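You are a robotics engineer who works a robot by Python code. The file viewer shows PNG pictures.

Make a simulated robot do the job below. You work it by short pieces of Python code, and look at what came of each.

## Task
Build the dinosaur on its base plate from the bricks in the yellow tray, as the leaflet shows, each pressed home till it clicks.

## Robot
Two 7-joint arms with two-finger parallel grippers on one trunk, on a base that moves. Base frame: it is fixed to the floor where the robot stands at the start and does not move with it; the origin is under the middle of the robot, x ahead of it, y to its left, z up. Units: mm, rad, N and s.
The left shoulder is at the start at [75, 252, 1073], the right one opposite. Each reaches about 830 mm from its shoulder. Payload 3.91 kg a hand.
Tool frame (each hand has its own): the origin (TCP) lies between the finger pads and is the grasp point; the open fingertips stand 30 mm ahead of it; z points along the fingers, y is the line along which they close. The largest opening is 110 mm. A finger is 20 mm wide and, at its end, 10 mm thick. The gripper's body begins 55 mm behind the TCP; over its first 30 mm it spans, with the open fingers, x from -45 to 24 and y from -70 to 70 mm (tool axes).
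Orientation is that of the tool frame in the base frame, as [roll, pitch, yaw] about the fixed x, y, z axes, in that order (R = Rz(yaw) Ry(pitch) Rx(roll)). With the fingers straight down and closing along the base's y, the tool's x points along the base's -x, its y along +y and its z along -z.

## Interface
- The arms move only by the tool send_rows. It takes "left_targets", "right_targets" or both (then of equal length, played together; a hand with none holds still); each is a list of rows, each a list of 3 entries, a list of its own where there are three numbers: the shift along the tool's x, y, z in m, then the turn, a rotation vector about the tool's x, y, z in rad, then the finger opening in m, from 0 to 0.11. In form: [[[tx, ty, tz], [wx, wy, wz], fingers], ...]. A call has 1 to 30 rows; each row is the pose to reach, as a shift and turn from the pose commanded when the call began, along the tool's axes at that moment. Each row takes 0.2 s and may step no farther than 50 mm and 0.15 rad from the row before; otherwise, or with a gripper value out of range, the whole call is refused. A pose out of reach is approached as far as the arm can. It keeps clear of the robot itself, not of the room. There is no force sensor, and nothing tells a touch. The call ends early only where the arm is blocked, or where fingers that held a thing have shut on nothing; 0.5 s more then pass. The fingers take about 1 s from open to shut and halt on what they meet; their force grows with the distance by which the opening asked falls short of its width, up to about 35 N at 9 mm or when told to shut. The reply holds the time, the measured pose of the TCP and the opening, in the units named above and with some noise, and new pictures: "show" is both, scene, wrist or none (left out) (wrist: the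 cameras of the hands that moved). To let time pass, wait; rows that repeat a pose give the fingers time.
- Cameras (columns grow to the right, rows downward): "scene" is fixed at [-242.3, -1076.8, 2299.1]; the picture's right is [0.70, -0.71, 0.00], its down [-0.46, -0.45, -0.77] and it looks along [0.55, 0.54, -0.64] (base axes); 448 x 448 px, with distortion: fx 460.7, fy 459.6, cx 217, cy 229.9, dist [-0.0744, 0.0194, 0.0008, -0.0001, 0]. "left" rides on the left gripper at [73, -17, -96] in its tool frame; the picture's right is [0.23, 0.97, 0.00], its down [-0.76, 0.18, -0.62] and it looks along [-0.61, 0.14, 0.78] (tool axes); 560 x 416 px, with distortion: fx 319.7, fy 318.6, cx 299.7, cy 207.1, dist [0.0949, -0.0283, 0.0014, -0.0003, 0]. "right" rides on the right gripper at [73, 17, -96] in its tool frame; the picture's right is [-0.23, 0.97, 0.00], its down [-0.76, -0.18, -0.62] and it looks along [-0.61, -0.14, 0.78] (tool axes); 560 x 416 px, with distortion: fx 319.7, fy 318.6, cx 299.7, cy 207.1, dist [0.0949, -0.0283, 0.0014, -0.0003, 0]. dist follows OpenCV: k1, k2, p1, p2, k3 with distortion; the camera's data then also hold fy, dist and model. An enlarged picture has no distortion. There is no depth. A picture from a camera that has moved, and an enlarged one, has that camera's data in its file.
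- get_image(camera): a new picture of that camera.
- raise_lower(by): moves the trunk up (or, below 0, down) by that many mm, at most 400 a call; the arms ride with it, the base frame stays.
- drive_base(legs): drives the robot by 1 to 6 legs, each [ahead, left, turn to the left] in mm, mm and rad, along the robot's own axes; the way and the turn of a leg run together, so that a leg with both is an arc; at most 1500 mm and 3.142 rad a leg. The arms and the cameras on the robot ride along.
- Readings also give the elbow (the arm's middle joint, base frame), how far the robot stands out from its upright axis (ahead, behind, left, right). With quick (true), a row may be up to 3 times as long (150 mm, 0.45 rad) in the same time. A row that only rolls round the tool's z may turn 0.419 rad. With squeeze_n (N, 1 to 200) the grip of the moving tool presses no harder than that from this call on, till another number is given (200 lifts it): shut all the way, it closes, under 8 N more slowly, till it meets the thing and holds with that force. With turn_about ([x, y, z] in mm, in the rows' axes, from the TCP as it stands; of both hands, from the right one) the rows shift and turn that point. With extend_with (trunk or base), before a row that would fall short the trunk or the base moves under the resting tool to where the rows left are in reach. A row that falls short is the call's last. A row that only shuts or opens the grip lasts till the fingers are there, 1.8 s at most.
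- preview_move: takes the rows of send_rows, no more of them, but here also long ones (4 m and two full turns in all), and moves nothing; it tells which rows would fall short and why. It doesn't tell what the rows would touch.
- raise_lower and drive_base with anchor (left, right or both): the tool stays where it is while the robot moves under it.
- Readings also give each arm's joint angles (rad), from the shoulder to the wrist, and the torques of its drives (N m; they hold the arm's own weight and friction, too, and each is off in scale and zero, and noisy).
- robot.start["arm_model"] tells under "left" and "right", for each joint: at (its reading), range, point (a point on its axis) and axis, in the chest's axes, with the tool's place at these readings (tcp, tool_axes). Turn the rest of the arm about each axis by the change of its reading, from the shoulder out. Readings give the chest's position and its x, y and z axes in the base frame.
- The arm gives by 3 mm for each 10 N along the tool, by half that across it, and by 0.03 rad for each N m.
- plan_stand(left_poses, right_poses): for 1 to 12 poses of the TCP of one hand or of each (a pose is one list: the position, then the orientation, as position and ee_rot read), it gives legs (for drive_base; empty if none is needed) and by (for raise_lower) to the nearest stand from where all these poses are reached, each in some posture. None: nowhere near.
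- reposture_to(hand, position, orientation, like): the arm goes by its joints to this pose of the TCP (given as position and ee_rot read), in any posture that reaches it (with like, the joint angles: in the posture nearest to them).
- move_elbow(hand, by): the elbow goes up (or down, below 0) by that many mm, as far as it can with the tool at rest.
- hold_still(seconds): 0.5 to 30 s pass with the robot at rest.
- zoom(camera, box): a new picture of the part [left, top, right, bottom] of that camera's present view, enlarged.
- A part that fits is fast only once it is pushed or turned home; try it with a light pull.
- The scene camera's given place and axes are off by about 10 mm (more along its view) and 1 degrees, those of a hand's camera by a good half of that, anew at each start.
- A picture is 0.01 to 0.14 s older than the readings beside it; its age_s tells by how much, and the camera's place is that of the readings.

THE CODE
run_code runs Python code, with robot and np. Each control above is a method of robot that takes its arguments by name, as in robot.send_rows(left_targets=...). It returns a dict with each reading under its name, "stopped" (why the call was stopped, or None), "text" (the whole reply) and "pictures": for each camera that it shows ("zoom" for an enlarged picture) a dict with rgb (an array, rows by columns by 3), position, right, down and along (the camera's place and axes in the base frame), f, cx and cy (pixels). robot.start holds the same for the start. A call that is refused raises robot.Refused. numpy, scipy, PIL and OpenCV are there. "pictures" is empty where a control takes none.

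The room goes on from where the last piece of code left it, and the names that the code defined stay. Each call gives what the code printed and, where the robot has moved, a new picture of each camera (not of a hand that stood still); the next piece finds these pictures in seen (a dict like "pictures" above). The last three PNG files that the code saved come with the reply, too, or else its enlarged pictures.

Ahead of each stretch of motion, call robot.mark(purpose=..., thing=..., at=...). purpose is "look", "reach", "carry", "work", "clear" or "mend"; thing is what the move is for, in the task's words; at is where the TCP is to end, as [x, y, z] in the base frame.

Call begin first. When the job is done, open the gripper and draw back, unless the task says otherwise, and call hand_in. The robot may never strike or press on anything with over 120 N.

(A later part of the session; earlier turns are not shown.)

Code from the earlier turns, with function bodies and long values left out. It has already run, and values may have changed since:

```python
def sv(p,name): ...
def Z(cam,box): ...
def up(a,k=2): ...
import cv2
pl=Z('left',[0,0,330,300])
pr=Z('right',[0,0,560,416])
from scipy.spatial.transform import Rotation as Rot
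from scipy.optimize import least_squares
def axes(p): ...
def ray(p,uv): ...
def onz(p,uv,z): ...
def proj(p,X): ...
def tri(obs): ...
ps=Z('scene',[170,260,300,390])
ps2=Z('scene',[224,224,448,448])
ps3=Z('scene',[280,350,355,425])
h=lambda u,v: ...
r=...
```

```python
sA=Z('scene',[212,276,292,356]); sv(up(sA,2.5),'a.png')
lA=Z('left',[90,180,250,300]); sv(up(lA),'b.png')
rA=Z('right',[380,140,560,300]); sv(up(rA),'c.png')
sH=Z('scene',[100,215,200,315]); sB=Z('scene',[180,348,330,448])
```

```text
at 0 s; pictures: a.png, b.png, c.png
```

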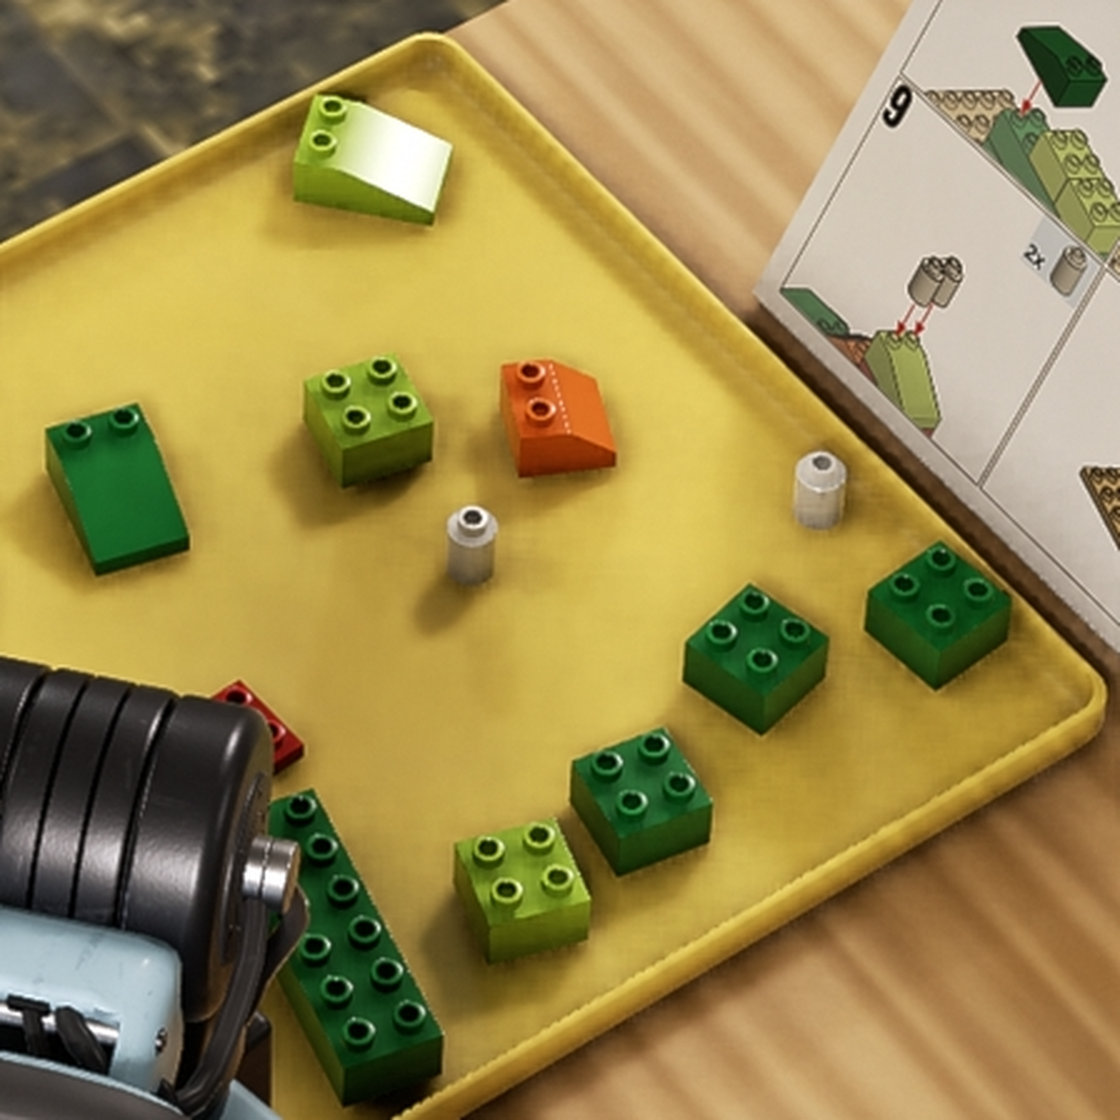

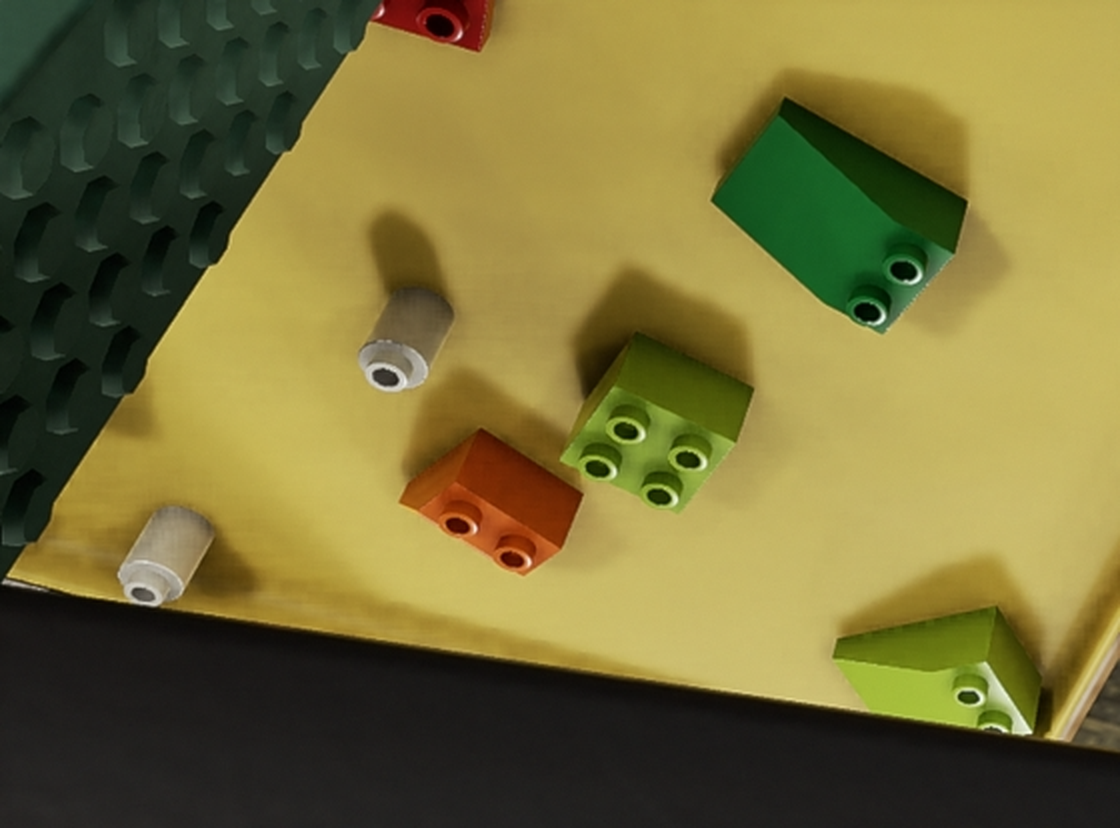

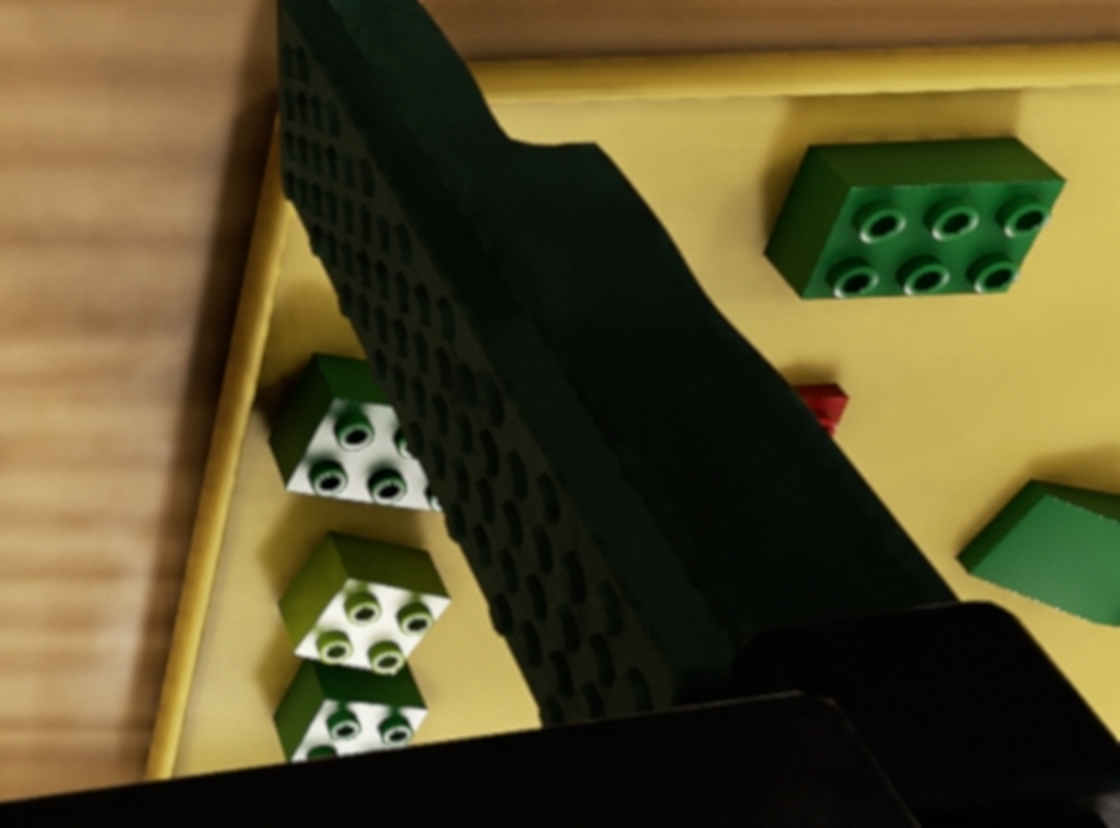

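```python
def adj(p,d):
    q=dict(p);A=axes(p);U,_,Vt=np.linalg.svd(A);A=U@Vt
    q['position']=np.array(p['position'])+A@d[:3]
    A2=A@Rot.from_rotvec(d[3:6]).as_matrix()
    q['right'],q['down'],q['along']=A2.T
    return q
g=lambda u,v:((u+0.5)/2.5-0.5,(v+0.5)/2.5-0.5)
S,L,R_='S','L','R'
studs={
'w1':[(S,sA,g(472,517)),(L,lA,h(386,376))],
'w2':[(S,sA,g(822,462)),(L,lA,h(143,594))],
'gs0':[(S,sA,g(76,430)),(L,lA,h(904,270))],
'gs1':[(S,sA,g(123,416)),(L,lA,h(867,311))],
'la0':[(S,sA,g(335,381)),(L,lA,h(689,459))],
'la1':[(S,sA,g(382,367)),(L,lA,h(660,496))],
'la2':[(S,sA,g(402,401)),(L,lA,h(597,467))],
'la3':[(S,sA,g(355,416)),(L,lA,h(626,429))],
'or0':[(S,sA,g(530,371)),(L,lA,h(513,558))],
'or1':[(S,sA,g(540,408)),(L,lA,h(457,524))],
'ls0':[(S,sA,g(321,140)),(L,lA,h(969,695))],
'g60':[(S,sA,g(358,1031)),(L,pl,h(106,340)),(R_,rA,h(355,435))],
'g61':[(S,sA,g(409,1013)),(L,pl,h(98,367)),(R_,rA,h(328,481))],
'g62':[(S,sA,g(386,971)),(L,pl,h(138,387)),(R_,rA,h(389,487))],
'lb0':[(S,sA,g(506,890)),(R_,rA,h(364,612))],
'lb1':[(S,sA,g(488,848)),(R_,rA,h(417,622))],
'lb2':[(S,sA,g(539,834)),(R_,rA,h(388,661))],
'lb3':[(S,sA,g(558,877)),(R_,rA,h(335,650))],
'ga0':[(S,sA,g(631,801)),(R_,rA,h(345,728))],
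'ga1':[(S,sA,g(606,762)),(R_,rA,h(397,734))],
'x0':[(L,pl,h(449,346)),(R_,rA,h(1026,218))],
'x1':[(L,pl,h(441,377)),(R_,rA,h(996,274))],
}
tab={'cl':[(S,ps,(12,185)),(L,pl,h(880,394))],'cr':[(S,sB,h(634,862)),(R_,pr,h(107,294))],'pc':[(S,ps3,(124,150)),(R_,pr,h(513,565))]}
def tooltr(pic,hand):
    A=axes(pic);U,_,Vt=np.linalg.svd(A);A=U@Vt
    s=1 if hand=='left' else -1
    Ac=np.array([[s*0.2272,0.9738,0],[-0.7608,s*0.1775,-0.6242],[-0.6079,s*0.1418,0.7813]]).T
    U,_,Vt=np.linalg.svd(Ac);Ac=U@Vt
    Rt=A@Ac.T; return np.array(pic['position'])-Rt@np.array([73,-17*s,-96.]),Rt
tL,RL=tooltr(pl,'left');tR,RR=tooltr(pr,'right');print(tL,tR)
known=[(R_,pr,h(324,372),tR+RR@[10,-55,30]),(R_,pr,h(358,431),tR+RR@[-10,-55,30]),(R_,pr,h(806,274),tR+RR@[10,55,30]),(R_,rA,h(286,197),tR+RR@[-10,55,30]),
(L,pl,h(419,294),tL+RL@[10,-55,30]),(L,pl,h(421,414),tL+RL@[-10,-55,30]),(L,robot.start['pictures']['left'],(435,170),tL+RL@[10,55,30]),(L,robot.start['pictures']['left'],(411,201),tL+RL@[-10,55,30]),
(S,sH,h(394,651),tL+RL@[10,55,30]),(S,sH,h(430,634),tL+RL@[-10,55,30]),(S,sH,h(578,797),tL+RL@[9,-64,30]),(S,sB,h(302,434),tR+RR@[9,-64,30])]
names=list(studs)+list(tab)
def rr(p,X,uv):
    o,d=ray(p,uv);v=X-o;return np.cross(v,d)
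def fun(x):
    D={S:x[0:6],L:x[6:12],R_:x[12:18]};zs=x[18];res=[]
    P={n:np.r_[x[19+2*i:21+2*i],zs if n in studs else zs-26+(4 if n=='pc' else 0)] for i,n in enumerate(names)}
    for n in names:
        for c,p,uv in (studs.get(n) or tab[n]): res+=list(rr(adj(p,D[c]),P[n],uv)/(0.7 if n in studs else 3))
    for c,p,uv,X in known: res+=list(rr(adj(p,D[c]),X,uv)/(1.5 if c==S else 0.8))
    res+=list(x[0:3]/12)+list(x[3:6]/0.017)+list(x[6:9]/5)+list(x[9:12]/0.01)+list(x[12:15]/5)+list(x[15:18]/0.01)
    fun.P=P
    return np.array(res)
x0=np.r_[np.zeros(18),770,np.concatenate([onz((studs.get(n) or tab[n])[-1][1],(studs.get(n) or tab[n])[-1][2],770)[:2] for n in names])]
s=least_squares(fun,x0,x_scale='jac');x=s.x;fun(x);P=fun.P
print(s.cost,len(s.fun));DS=x[:6].copy();DL=x[6:12].copy();DR=x[12:18].copy()
for d in (DS,DL,DR):print(d[:3],np.degrees(d[3:]))
for n in P:print(n,P[n])
for a,b in [('la0','la1'),('la1','la2'),('lb0','lb1'),('lb1','lb2'),('g60','g61'),('g61','g62')]:print(np.linalg.norm(P[a]-P[b]))
zs=x[18]
a=adj(ps3,DS)
pp=[onz(a,uv,zs-16) for uv in [(138,152),(250,127),(215,326)]];print(pp,np.linalg.norm(pp[1]-pp[0])/5,np.linalg.norm(pp[2]-pp[0])/8)
```

```text
[ 427.11  -69.35 1051.6 ] [ 373.5  -457.04  980.59]
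18.53400906562149 213
[ 0.12 -3.4  -1.13] [ 0.54 -0.43  0.4 ]
[-2.24 -1.45 10.55] [-0.32  0.71 -0.16]
[ 5.15 -8.15 -5.65] [-0.04 -0.35  0.1 ]
w1 [ 763.97 -235.92  764.15]
w2 [ 857.25 -299.58  764.15]
gs0 [ 703.4  -122.31  764.15]
gs1 [ 717.79 -129.16  764.15]
la0 [ 775.58 -166.99  764.15]
la1 [ 790.37 -173.57  764.15]
la2 [ 783.87 -188.26  764.15]
la3 [ 768.98 -181.72  764.15]
or0 [ 821.86 -208.64  764.15]
or1 [ 812.24 -221.55  764.15]
ls0 [849.67 -91.99 764.15]
g60 [ 598.44 -340.33  764.15]
g61 [ 613.24 -346.8   764.15]
g62 [ 619.51 -331.68  764.15]
lb0 [ 665.54 -337.66  764.15]
lb1 [ 673.13 -323.59  764.15]
lb2 [ 687.64 -331.07  764.15]
lb3 [ 679.71 -345.47  764.15]
ga0 [ 715.62 -342.74  764.15]
ga1 [ 721.55 -327.93  764.15]
x0 [ 566.05 -193.94  764.15]
x1 [ 581.87 -197.03  764.15]
cl [555.29   4.92 738.15]
cr [ 402.3  -746.49  738.15]
pc [ 692.09 -586.38  742.15]
16.194427289646512
16.06214410771863
15.984871338471663
16.33232451904908
16.153129338754205
16.364785360101397
[array([ 693.93, -597.09,  748.15]), array([ 761.68, -639.38,  748.15]), array([ 626.77, -705.91,  748.15])] 15.974869053262708 15.984476851831982
at 0 s; pictures: none, as the robot has not moved
```

```python
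prc=adj(pr,DR);plc=adj(pl,DL);s2=adj(ps2,DS);sAc=adj(sA,DS);sBc=adj(sB,DS)
zt=zs-26
cf=onz(prc,h(355,47),0);print('cab floor',cf,onz(prc,h(0,62),0))
e=(P['cl']-P['cr'])[:2];e/=np.linalg.norm(e);n=np.array([e[1],-e[0]]);print('n',n,np.degrees(np.arctan2(n[1],n[0])),'front u',P['cl'][:2]@n,'v',P['cl'][:2]@e,P['cr'][:2]@e,'cab',cf[:2]@n,cf[:2]@e)
def onplane(p,uv,nn,c):
    o,d=ray(p,uv);nn=np.r_[nn,0] if len(nn)==2 else nn;return o+d*(c-o@nn)/(d@nn)
for vv in (-660,-690,-720):
  print(vv,[onplane(s2,h(*uv),e,vv) for uv in [(276,823),(650,545),(748,482),(300,757),(630,555)]])
print('table far',onz(s2,h(205,147),zt),onz(s2,h(650,542),zt))
bl=onz(s2,h(166,283),zt);br=onz(s2,h(420,536),zt);print('leaflet bottom',bl,br,onz(s2,h(550,455),zt))
bk=onz(s2,h(550,455),zt);d=(bl-br)[:2];d/=np.linalg.norm(d)
print('top',onplane(s2,h(574,303),d,br[:2]@d),onplane(s2,h(282,68),d,bl[:2]@d))
print('tray',[onz(sAc,g(*uv),zt+12) for uv in [(432,25),(1115,695),(400,1112)]])
B={'lslope':[(321,140),(332,106)],'gslope':[(76,430),(123,416)],'limeA':[(335,381),(382,367),(402,401),(355,416)],'orange':[(530,371),(540,408)],'w1':[(472,517)],'w2':[(822,462)],
'gC':[(904,583),(940,557),(978,589),(940,614)],'gB':[(720,631),(754,600),(795,629),(762,659)],'gA':[(606,762),(654,744),(680,783),(631,801)],'limeB':[(488,848),(539,834),(558,877),(506,890)],'g26':[(409,1013),(300,807),(358,1031)]}
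for k,v in B.items():
    q=np.array([onz(sAc,g(*uv),zs) for uv in v]);dd=q[1]-q[0] if len(q)>1 else [1,0]
    print(k,q.mean(0),np.degrees(np.arctan2(dd[1],dd[0])).round(1), q[:,:2].round(0).tolist())
print('red',[onz(plc,h(*uv),zs-12.8) for uv in [(402,454),(398,478),(395,501)]])
```

```text
cab floor [ 389.31 -796.9     0.  ] [  285.79 -1315.82     0.  ]
n [ 0.98 -0.2 ] -11.508250986795266 front u 543.1426727859517 v 115.60477723606456 -651.2182488560135 cab 540.4716710171041 -703.2083768393675
-660 [array([ 401.35, -755.26,  928.95]), array([ 826.67, -841.85,  942.43]), array([ 965.14, -870.05,  924.96]), array([ 413.72, -757.78, 1016.91]), array([ 797.94, -836.  ,  951.73])]
-690 [array([ 357.78, -777.  , 1022.07]), array([ 754.26, -857.73, 1034.64]), array([ 883.34, -884.01, 1018.36]), array([ 369.31, -779.35, 1104.07]), array([ 727.48, -852.27, 1043.32])]
-720 [array([ 314.21, -798.75, 1115.2 ]), array([ 681.85, -873.6 , 1126.85]), array([ 801.54, -897.97, 1111.75]), array([ 324.9 , -800.92, 1191.24]), array([ 657.02, -868.54, 1134.9 ])]
table far [1132.8  -111.33  738.15] [ 990.33 -804.94  738.15]
leaflet bottom [ 919.59 -224.89  738.15] [ 833.53 -633.71  738.15] [1015.07 -675.79  738.15]
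top [ 981.61 -664.88  996.89] [1060.97 -254.65 1001.59]
tray [array([925.06, -73.79, 750.15]), array([ 857.67, -415.83,  750.15]), array([ 594.21, -360.83,  750.15])]
lslope [856.43 -88.23 764.15] 29.7 [[849.0, -92.0], [863.0, -84.0]]
gslope [ 710.72 -125.57  764.15] -24.5 [[703.0, -122.0], [718.0, -129.0]]
limeA [ 779.71 -177.67  764.15] -24.6 [[775.0, -167.0], [790.0, -174.0], [784.0, -188.0], [769.0, -182.0]]
orange [ 817.08 -215.14  764.15] -126.9 [[822.0, -209.0], [812.0, -221.0]]
w1 [ 764.13 -235.75  764.15] 0.0 [[764.0, -236.0]]
w2 [ 857.25 -299.66  764.15] 0.0 [[857.0, -300.0]]
gC [ 844.19 -357.43  764.15] -5.4 [[837.0, -349.0], [853.0, -350.0], [851.0, -367.0], [835.0, -364.0]]
gB [ 791.81 -328.17  764.15] 1.1 [[783.0, -320.0], [800.0, -320.0], [800.0, -336.0], [784.0, -336.0]]
gA [ 726.12 -338.38  764.15] -21.4 [[721.0, -328.0], [737.0, -334.0], [731.0, -349.0], [716.0, -343.0]]
limeB [ 676.42 -334.47  764.15] -27.4 [[673.0, -324.0], [687.0, -331.0], [680.0, -345.0], [665.0, -338.0]]
g26 [ 619.12 -319.96  764.15] 66.4 [[613.0, -346.0], [645.0, -274.0], [599.0, -340.0]]
red [array([ 637.99, -220.14,  751.35]), array([ 653.25, -222.55,  751.35]), array([ 668.35, -224.54,  751.35])]
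at 0 s; pictures: none, as the robot has not moved
```

```python
def Rphi(phi): return (Rot.from_euler('z',np.radians(phi))).as_matrix()@np.diag([-1.,1,-1])
def eul(Rm): return Rot.from_matrix(Rm).as_euler('xyz')
def pose(x,y,z,phi): return [float(v) for v in (x,y,z,*eul(Rphi(phi)))]
poses=[pose(844,-357,776,-5),pose(857,-300,776,-10),pose(864,-102,776,120),pose(823,-220,776,-37),pose(622,-310,776,66),pose(661,-727,790,58),pose(661,-727,900,58),pose(700,-660,790,58)]
print(robot.plan_stand(right_poses=poses)['text'])
print(robot.plan_stand(left_poses=poses)['text'])
for p_ in poses[:3]+poses[5:6]: print(p_[:3],robot.plan_stand(right_poses=[p_])['text'])
for dx in (300,400,500):
    print(robot.preview_move(right_targets=[[[-dx/1000,0.2,0.2],[0,0,0],0.11]])['text'])
```

```text
legs: [[225.0, -75.0, 0.0], [0.0, 0.0, 0.262]]
by: 0.0
legs: [[150.0, -525.0, 0.0], [0.0, 0.0, -0.524]]
by: -100.0
[844.0, -357.0, 776.0] legs: [[225.0, 0.0, 0.0], [0.0, 0.0, 0.262]]
by: 0.0
[857.0, -300.0, 776.0] legs: [[225.0, 0.0, 0.0], [0.0, 0.0, 0.262]]
by: 0.0
[864.0, -102.0, 776.0] legs: [[225.0, 75.0, 0.0], [0.0, 0.0, 0.262]]
by: 0.0
[661.0, -727.0, 790.0] legs: [[150.0, -225.0, 0.0]]
by: 0.0
right hand would fall short: row 1 (row 1: joint 2 at its end (1 is at the shoulder); short by 44.0 mm and 0.0 rad; another posture of the arm reaches the last pose; with extend_with the robot looks for a place from which the rows are in reach)
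right hand would fall short: row 1 (row 1: joint 2 at its end (1 is at the shoulder); short by 139.0 mm and 0.0 rad; no clear posture reaches the last pose from here; it does with the base 100.0 mm ahead and 0.0 to the left and the trunk moved by -150.0; with extend_with the robot looks for a place from which the rows are in reach)
right hand would fall short: row 1 (row 1: joint 2 at its end (1 is at the shoulder); short by 235.0 mm and 0.0 rad; no clear posture reaches the last pose from here; it does with the base 200.0 mm ahead and 0.0 to the left and the trunk moved by -150.0; with extend_with the robot looks for a place from which the rows are in reach)
at 0 s; pictures: scene
```

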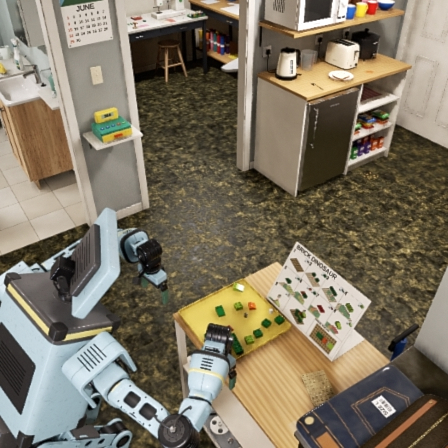

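```python
sv(up(Z('scene',[0,248,230,448])),'a.png')
AM=robot.start['arm_model']
def rodr(a,t):
    K=np.array([[0,-a[2],a[1]],[a[2],0,-a[0]],[-a[1],a[0],0]]);return np.eye(3)+np.sin(t)*K+(1-np.cos(t))*K@K
AMn={k:dict(at=np.array(m['at']),pt=np.array(m['point']),ax=np.array([np.array(a)/np.linalg.norm(a) for a in m['axis']]),tcp=np.array(m['tcp']),R=Rot.from_matrix(np.array(m['tool_axes']).T).as_matrix(),rg=np.array(m['range'])) for k,m in AM.items()}
def fk(hand,q):
    m=AMn[hand];Rm=np.eye(3);t=np.zeros(3);pts=[];axs=[]
    for i in range(7):
        p=m['pt'][i];a=m['ax'][i];pts.append(Rm@p+t);axs.append(Rm@a)
        Ri=rodr(a,q[i]-m['at'][i]);t=t+Rm@(p-Ri@p);Rm=Rm@Ri
    return Rm@m['tcp']+t,Rm@m['R'],np.array(pts),np.array(axs)
def jac(hand,q):
    p,Rm,pts,axs=fk(hand,q);return p,Rm,pts,np.vstack([np.cross(axs,p-pts).T,axs.T])
def ik(hand,p,Rm,q0,it=60,marg=0.05):
    q=np.array(q0,float);rg=AMn[hand]['rg']
    for i in range(it):
        pc,Rc,pts,J=jac(hand,q);J=J.copy();J[3:]*=300
        er=np.r_[p-pc,300*Rot.from_matrix(Rm@Rc.T).as_rotvec()]
        if np.linalg.norm(er)<0.05:break
        w=np.ones(7)
        for _ in range(2):
            Jw=J*w;dq=w*(Jw.T@np.linalg.solve(Jw@Jw.T+25*np.eye(6),er))
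            w[(q+dq<rg[:,0]+marg)&(q<=rg[:,0]+marg+1e-6)|(q+dq>rg[:,1]-marg)&(q>=rg[:,1]-marg-1e-6)]=0
        dq*=min(1,0.3/np.abs(dq).max()) if np.abs(dq).max()>0 else 1
        q=np.clip(q+dq,rg[:,0]+marg,rg[:,1]-marg)
    return q,np.linalg.norm(er),pts
C0=np.array(robot.start['chest position']);CR0=np.array(robot.start['chest axes']).T
for hd in ('left','right'):
    p,Rm,pts,_=fk(hd,robot.start[hd+'_joint angles']);print(C0+CR0@p,(CR0@Rm).round(3).tolist(),C0+CR0@pts[5])
def chain(hand,base,way,dz=0,q=None,verbose=True):
    Rb=Rot.from_euler('z',np.radians(base[2])).as_matrix();C=np.r_[base[:2],dz]+Rb@C0;CR=Rb@CR0
    q=np.array(robot.start[hand+'_joint angles']) if q is None else q
    p,Rm,_,_=fk(hand,q);cur=np.r_[C+CR@p,base[2]]
    for w in way:
        w=np.array(w,float);me=0
        for s_ in np.linspace(0,1,12)[1:]:
            t=cur+(w-cur)*s_;q,er,pts=ik(hand,CR.T@(t[:3]-C),CR.T@Rphi(t[3]),q);me=max(me,er)
        cur=w;el=C+CR@pts[3]
        if verbose:print(w,'err %.0f %.0f'%(er,me),q,'elbow uvz',np.r_[el[:2]@n,el[:2]@e,el[2]].round(0))
way=[(726,-338,776,-21),(700,-660,790,58),(844,-357,776,-5),(661,-727,790,58),(857,-300,776,-10),(864,-102,776,120),(864,-102,776,-60),(661,-727,920,58),(661,-727,920,-122)]
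chain('right',(225,-75,15),way);print()
chain('left',(150,-525,-30),way)
```

```text
[ 426.34  -69.58 1052.79] [[-1.0, -0.001, -0.0], [-0.001, 1.0, -0.002], [0.0, -0.002, -1.0]] [ 426.39  -69.21 1242.82]
[ 373.75 -458.52  982.97] [[-1.0, 0.001, 0.0], [0.001, 1.0, -0.0], [-0.0, -0.0, -1.0]] [ 373.7  -458.45 1172.91]
[ 726. -338.  776.  -21.] err 0 0 [-0.35  2.1   0.34  2.06  1.59 -0.88  1.44] elbow uvz [ 680. -404. 1162.]
[ 700. -660.  790.   58.] err 0 0 [ 0.7   1.89 -0.87  1.53  2.   -0.91 -1.11] elbow uvz [ 565. -507. 1158.]
[ 844. -357.  776.   -5.] err 0 0 [ 1.17  0.85 -0.44  1.56  0.98 -1.83  0.64] elbow uvz [ 661. -369.  904.]
[ 661. -727.  790.   58.] err 0 0 [-0.18  1.11  0.93  1.39  1.21 -1.65 -1.29] elbow uvz [ 489. -528.  967.]
[ 857. -300.  776.  -10.] err 0 0 [ 1.26  0.73 -0.51  1.52  0.92 -1.86  0.79] elbow uvz [ 677. -325.  895.]
[ 864. -102.  776.  120.] err 0 0 [ 1.62  0.42 -1.02  1.28  1.03 -1.72 -1.15] elbow uvz [ 718. -196.  935.]
[ 864. -102.  776.  -60.] err 0 0 [ 1.39  0.2  -0.51  1.28  0.55 -1.95  1.76] elbow uvz [ 674. -151.  875.]
[ 661. -727.  920.   58.] err 0 0 [ 1.12  2.05 -1.03  1.43  2.05 -1.26 -1.32] elbow uvz [ 501. -521. 1192.]
[ 661. -727.  920. -122.] err 0 0 [ 0.56  2.24 -1.    1.43  2.6  -0.97  1.53] elbow uvz [ 552. -461. 1261.]

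[ 726. -338.  776.  -21.] err 0 0 [ 1.61  1.46 -1.36  1.99 -1.75  1.32 -2.44] elbow uvz [ 565.   22. 1046.]
[ 700. -660.  790.   58.] err 0 0 [ 1.74  0.55 -1.3   1.61 -1.9   1.64 -0.6 ] elbow uvz [ 716. -216.  969.]
[ 844. -357.  776.   -5.] err 0 0 [ 1.69  1.18 -1.3   1.47 -1.72  1.42 -2.42] elbow uvz [ 632.  -33. 1016.]
[ 661. -727.  790.   58.] err 0 0 [ 1.75  0.36 -1.32  1.51 -1.92  1.66 -0.51] elbow uvz [ 718. -281.  964.]
[ 857. -300.  776.  -10.] err 0 0 [ 1.67  1.25 -1.3   1.4  -1.68  1.39 -2.66] elbow uvz [ 616.  -16. 1024.]
[ 864. -102.  776.  120.] err 0 0 [ 1.58  1.42 -1.29  1.03 -1.51  1.32 -0.93] elbow uvz [ 573.   17. 1042.]
[ 864. -102.  776.  -60.] err 369 369 [ 0.11  2.43 -0.58  1.46 -1.5   0.15 -2.95] elbow uvz [ 563.  -31. 1245.]
[ 661. -727.  920.   58.] err 121 286 [-0.94  2.52  1.59  1.66 -1.52  1.56 -0.32] elbow uvz [ 720. -194. 1148.]
[ 661. -727.  920. -122.] err 225 225 [-1.05  2.52  1.72  1.76 -1.66  1.73 -2.95] elbow uvz [ 725. -197. 1125.]
at 0 s; pictures: a.png
```

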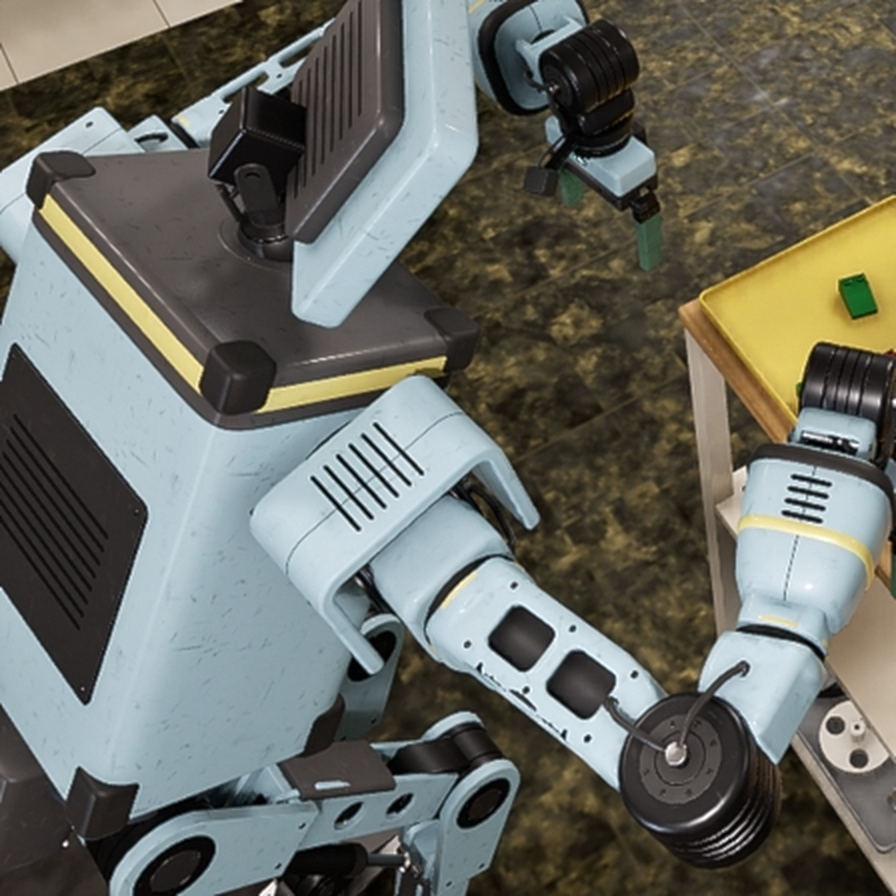

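```python
sC=adj(Z('scene',[0,248,230,448]),DS)
for uv in [(400,600),(425,660),(400,715),(470,705),(530,790),(530,880),(560,890)]:
    print(uv,[onz(sC,h(*uv),z)[:2].round(0).tolist() for z in (0,300,500,600,700)])
print('knee',[onplane(sC,h(522,785),np.array([0,1.]),y) for y in (-100,-140,-180)])
print('hip',[onplane(sC,h(148,866),np.array([0,1.]),y) for y in (-100,-140,-180)])
print('right cam top edge',[(onz(prc,h(u,0),0).round(0),onz(prc,h(u,0),300).round(0),onz(prc,h(u,0),600).round(0)) for u in (600,900,1119)])
p0=adj(robot.start['pictures']['left'],DL)
print('left cam top edge',[(onz(p0,(u,0),0).round(0),onz(p0,(u,0),300).round(0)) for u in (300,400,559)])
way=[(726,-338,776,-21),(700,-660,790,58),(844,-357,776,-5),(661,-727,790,58),(857,-300,776,-10),(864,-102,776,120),(661,-727,920,58),(704,-140,776,-114.5),(622,-310,776,66)]
chain('right',(165,-65,15),way)
```

```text
(400, 600) [[281.0, 391.0], [213.0, 200.0], [168.0, 73.0], [145.0, 9.0], [123.0, -55.0]]
(425, 660) [[252.0, 286.0], [188.0, 109.0], [145.0, -10.0], [124.0, -69.0], [102.0, -128.0]]
(400, 715) [[181.0, 243.0], [126.0, 71.0], [89.0, -44.0], [71.0, -101.0], [52.0, -158.0]]
(470, 705) [[257.0, 185.0], [192.0, 21.0], [149.0, -89.0], [127.0, -144.0], [106.0, -198.0]]
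(530, 790) [[243.0, 29.0], [179.0, -115.0], [137.0, -211.0], [116.0, -259.0], [95.0, -307.0]]
(530, 880) [[171.0, -65.0], [117.0, -196.0], [81.0, -284.0], [63.0, -328.0], [46.0, -372.0]]
(560, 890) [[190.0, -102.0], [134.0, -229.0], [96.0, -313.0], [78.0, -356.0], [59.0, -398.0]]
knee [array([ 177.98, -100.  ,  293.22]), array([ 160.8 , -140.  ,  375.57]), array([ 143.61, -180.  ,  457.91])]
hip [array([-187.52, -100.  ,  674.14]), array([-189.72, -140.  ,  740.88]), array([-191.92, -180.  ,  807.61])]
right cam top edge [(array([ 415., -438.,    0.]), array([ 381., -436.,  300.]), array([ 346., -435.,  600.])), (array([512., -30.,   0.]), array([ 451., -142.,  300.]), array([ 389., -255.,  600.])), (array([583., 267.,   0.]), array([502.,  72., 300.]), array([ 421., -123.,  600.]))]
left cam top edge [(array([488., -47.,   0.]), array([454., -57., 300.])), (array([421., 239.,   0.]), array([405., 153., 300.])), (array([325., 686.,   0.]), array([334., 482., 300.]))]
[ 726. -338.  776.  -21.] err 0 0 [-0.43  2.19  0.4   1.82  1.79 -0.86  1.22] elbow uvz [ 637. -377. 1163.]
[ 700. -660.  790.   58.] err 0 0 [ 0.11  1.45  0.3   1.27  1.51 -1.4  -1.09] elbow uvz [ 514. -514. 1034.]
[ 844. -357.  776.   -5.] err 0 0 [-0.65  2.44  0.41  1.24  2.29 -0.89  0.44] elbow uvz [ 673. -295. 1144.]
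[ 661. -727.  790.   58.] err 0 0 [ 0.54  1.74 -0.65  1.12  2.06 -1.08 -1.38] elbow uvz [ 524. -508. 1113.]
[ 857. -300.  776.  -10.] err 0 0 [ 1.42  0.62 -0.52  1.18  0.81 -1.81  0.6 ] elbow uvz [ 641. -282.  912.]
[ 864. -102.  776.  120.] err 0 0 [ 1.7   0.31 -0.97  0.91  0.97 -1.66 -1.38] elbow uvz [ 660. -156.  957.]
[ 661. -727.  920.   58.] err 0 0 [ 0.99  1.83 -0.72  1.17  1.9  -1.43 -1.32] elbow uvz [ 492. -519. 1145.]
[ 704.  -140.   776.  -114.5] err 20 20 [ 1.2   0.51 -0.63  1.79  0.83 -1.96  2.95] elbow uvz [ 599. -264.  850.]
[ 622. -310.  776.   66.] err 0 0 [ 1.19  1.3  -0.91  2.22  1.25 -1.5  -0.04] elbow uvz [ 567. -469.  996.]
at 0 s; pictures: 056_zoom.png
```

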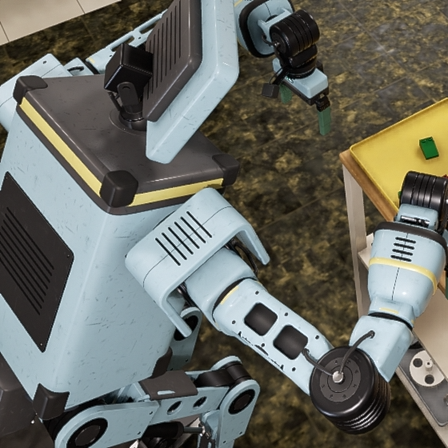

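```python
th=np.radians(12);M=np.array([[np.sin(th),-(1-np.cos(th))],[1-np.cos(th),np.sin(th)]])/th
al=np.linalg.solve(M,[205,-80]);print(al)
robot.mark(purpose='reach',thing='dark green 2x2 brick in the yellow tray',at=[666,-450,982])
r=robot.drive_base(legs=[[float(al[0]),float(al[1]),float(th)]]);print(r['text']);last=r
```

```text
[ 195.87 -101.17]
clock: 2.0
left_position: [633.2, -59.5, 1051.0]
left_ee_rot: [3.141, 0.001, -2.935]
left_finger_gap: 109.7
left_joint angles: [2.278, -0.014, -1.23, 1.522, -1.422, 1.911, -1.552]
left_joint torques: [15.42, 1.23, 8.42, -0.7, -0.18, -0.18, 0.0]
left_elbow: [552.0, 218.8, 1136.2]
right_position: [660.9, -451.4, 980.2]
right_ee_rot: [3.141, 0.001, -2.936]
right_finger_gap: 110.2
right_joint angles: [0.728, 1.642, 0.096, 2.08, 1.768, -1.773, 0.527]
right_joint torques: [8.29, 13.27, 6.96, -2.39, 0.07, 0.04, 0.1]
right_elbow: [417.3, -630.9, 1107.0]
trunk travel left (down, up): [-336.0, 178.0]
robot x, y, heading: [201.4, -74.7, 0.202]
stands out: [485.0, 309.0, 313.0, 652.0]
chest position: [259.7, -66.3, 1083.4]
chest axes: [[0.8339, 0.1725, -0.5242], [-0.2024, 0.9793, 0.0003], [0.5134, 0.1059, 0.8516]]
at 2 s; pictures: scene, right, left
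```

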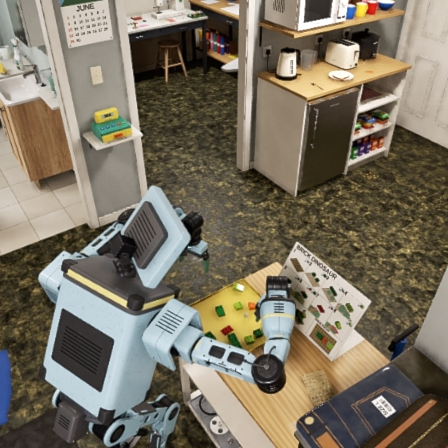

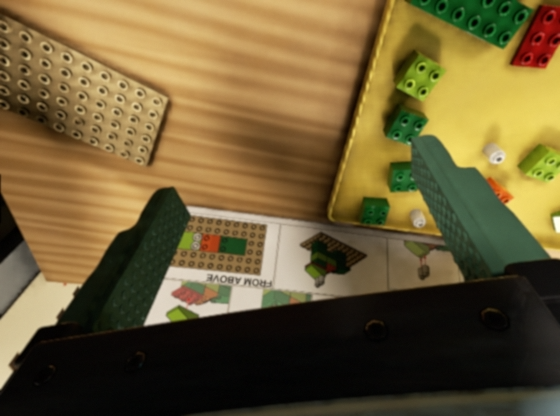

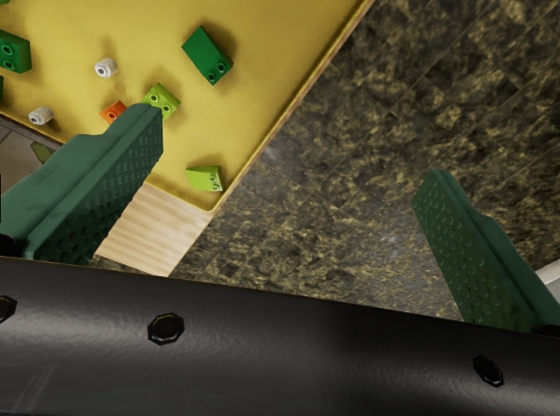

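```python
import time
def snap(cam,box=(0,0,560,330),k=4):
    full=robot.get_image(camera=cam)['pictures'][cam];Hh,Ww=full['rgb'].shape[:2]
    f=full['f']*k;cx=(full['cx']-box[0])*k;cy=(full['cy']-box[1])*k
    W=int((box[2]-box[0])*k);H=int((box[3]-box[1])*k)
    tw,thh=Ww/k,Hh/k
    nx=max(1,int(np.ceil((box[2]-box[0]-tw)/(tw*0.75)))+1);ny=max(1,int(np.ceil((box[3]-box[1]-thh)/(thh*0.75)))+1)
    acc=np.zeros((H,W,3),np.float32);wt=np.zeros((H,W),np.float32)
    for x in np.linspace(box[0],max(box[0],box[2]-tw),nx):
        for y in np.linspace(box[1],max(box[1],box[3]-thh),ny):
            p=Z(cam,[int(x),int(y),min(Ww,int(x+tw)),min(Hh,int(y+thh))]);s=p['f']/f
            M=np.array([[s,0,p['cx']-s*cx],[0,s,p['cy']-s*cy]])
            hh,w=p['rgb'].shape[:2];m=(np.outer(np.hanning(hh+2)[1:-1],np.hanning(w+2)[1:-1])).astype(np.float32)
            im=cv2.warpAffine(p['rgb'].astype(np.float32),M,(W,H),flags=cv2.INTER_CUBIC|cv2.WARP_INVERSE_MAP,borderMode=cv2.BORDER_REPLICATE)
            m=cv2.warpAffine(m,M,(W,H),flags=cv2.INTER_LINEAR|cv2.WARP_INVERSE_MAP)
            acc+=im*m[...,None];wt+=m
    q={kk:p[kk] for kk in ('position','right','down','along')}
    q.update(f=f,cx=cx,cy=cy,rgb=np.clip(acc/np.maximum(wt,1e-12)[...,None],0,255).astype(np.uint8))
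    return q
t=time.time();V1=snap('right');print(time.time()-t,V1['rgb'].shape,V1['position'],seen['right']['position'],last['pictures'].keys())
sv(V1,'a.png');sv(up(V1['rgb'][0:700,0:750],1.6),'b.png');sv(up(V1['rgb'][0:960,1400:2240],1.3),'c.png')
```

```text
18.442498922348022 (1320, 2240, 3) [ 586.7 -449.1 1076.8] [ 586.7 -449.1 1076.8] dict_keys(['scene'])
at 2 s; pictures: b.png, c.png
```

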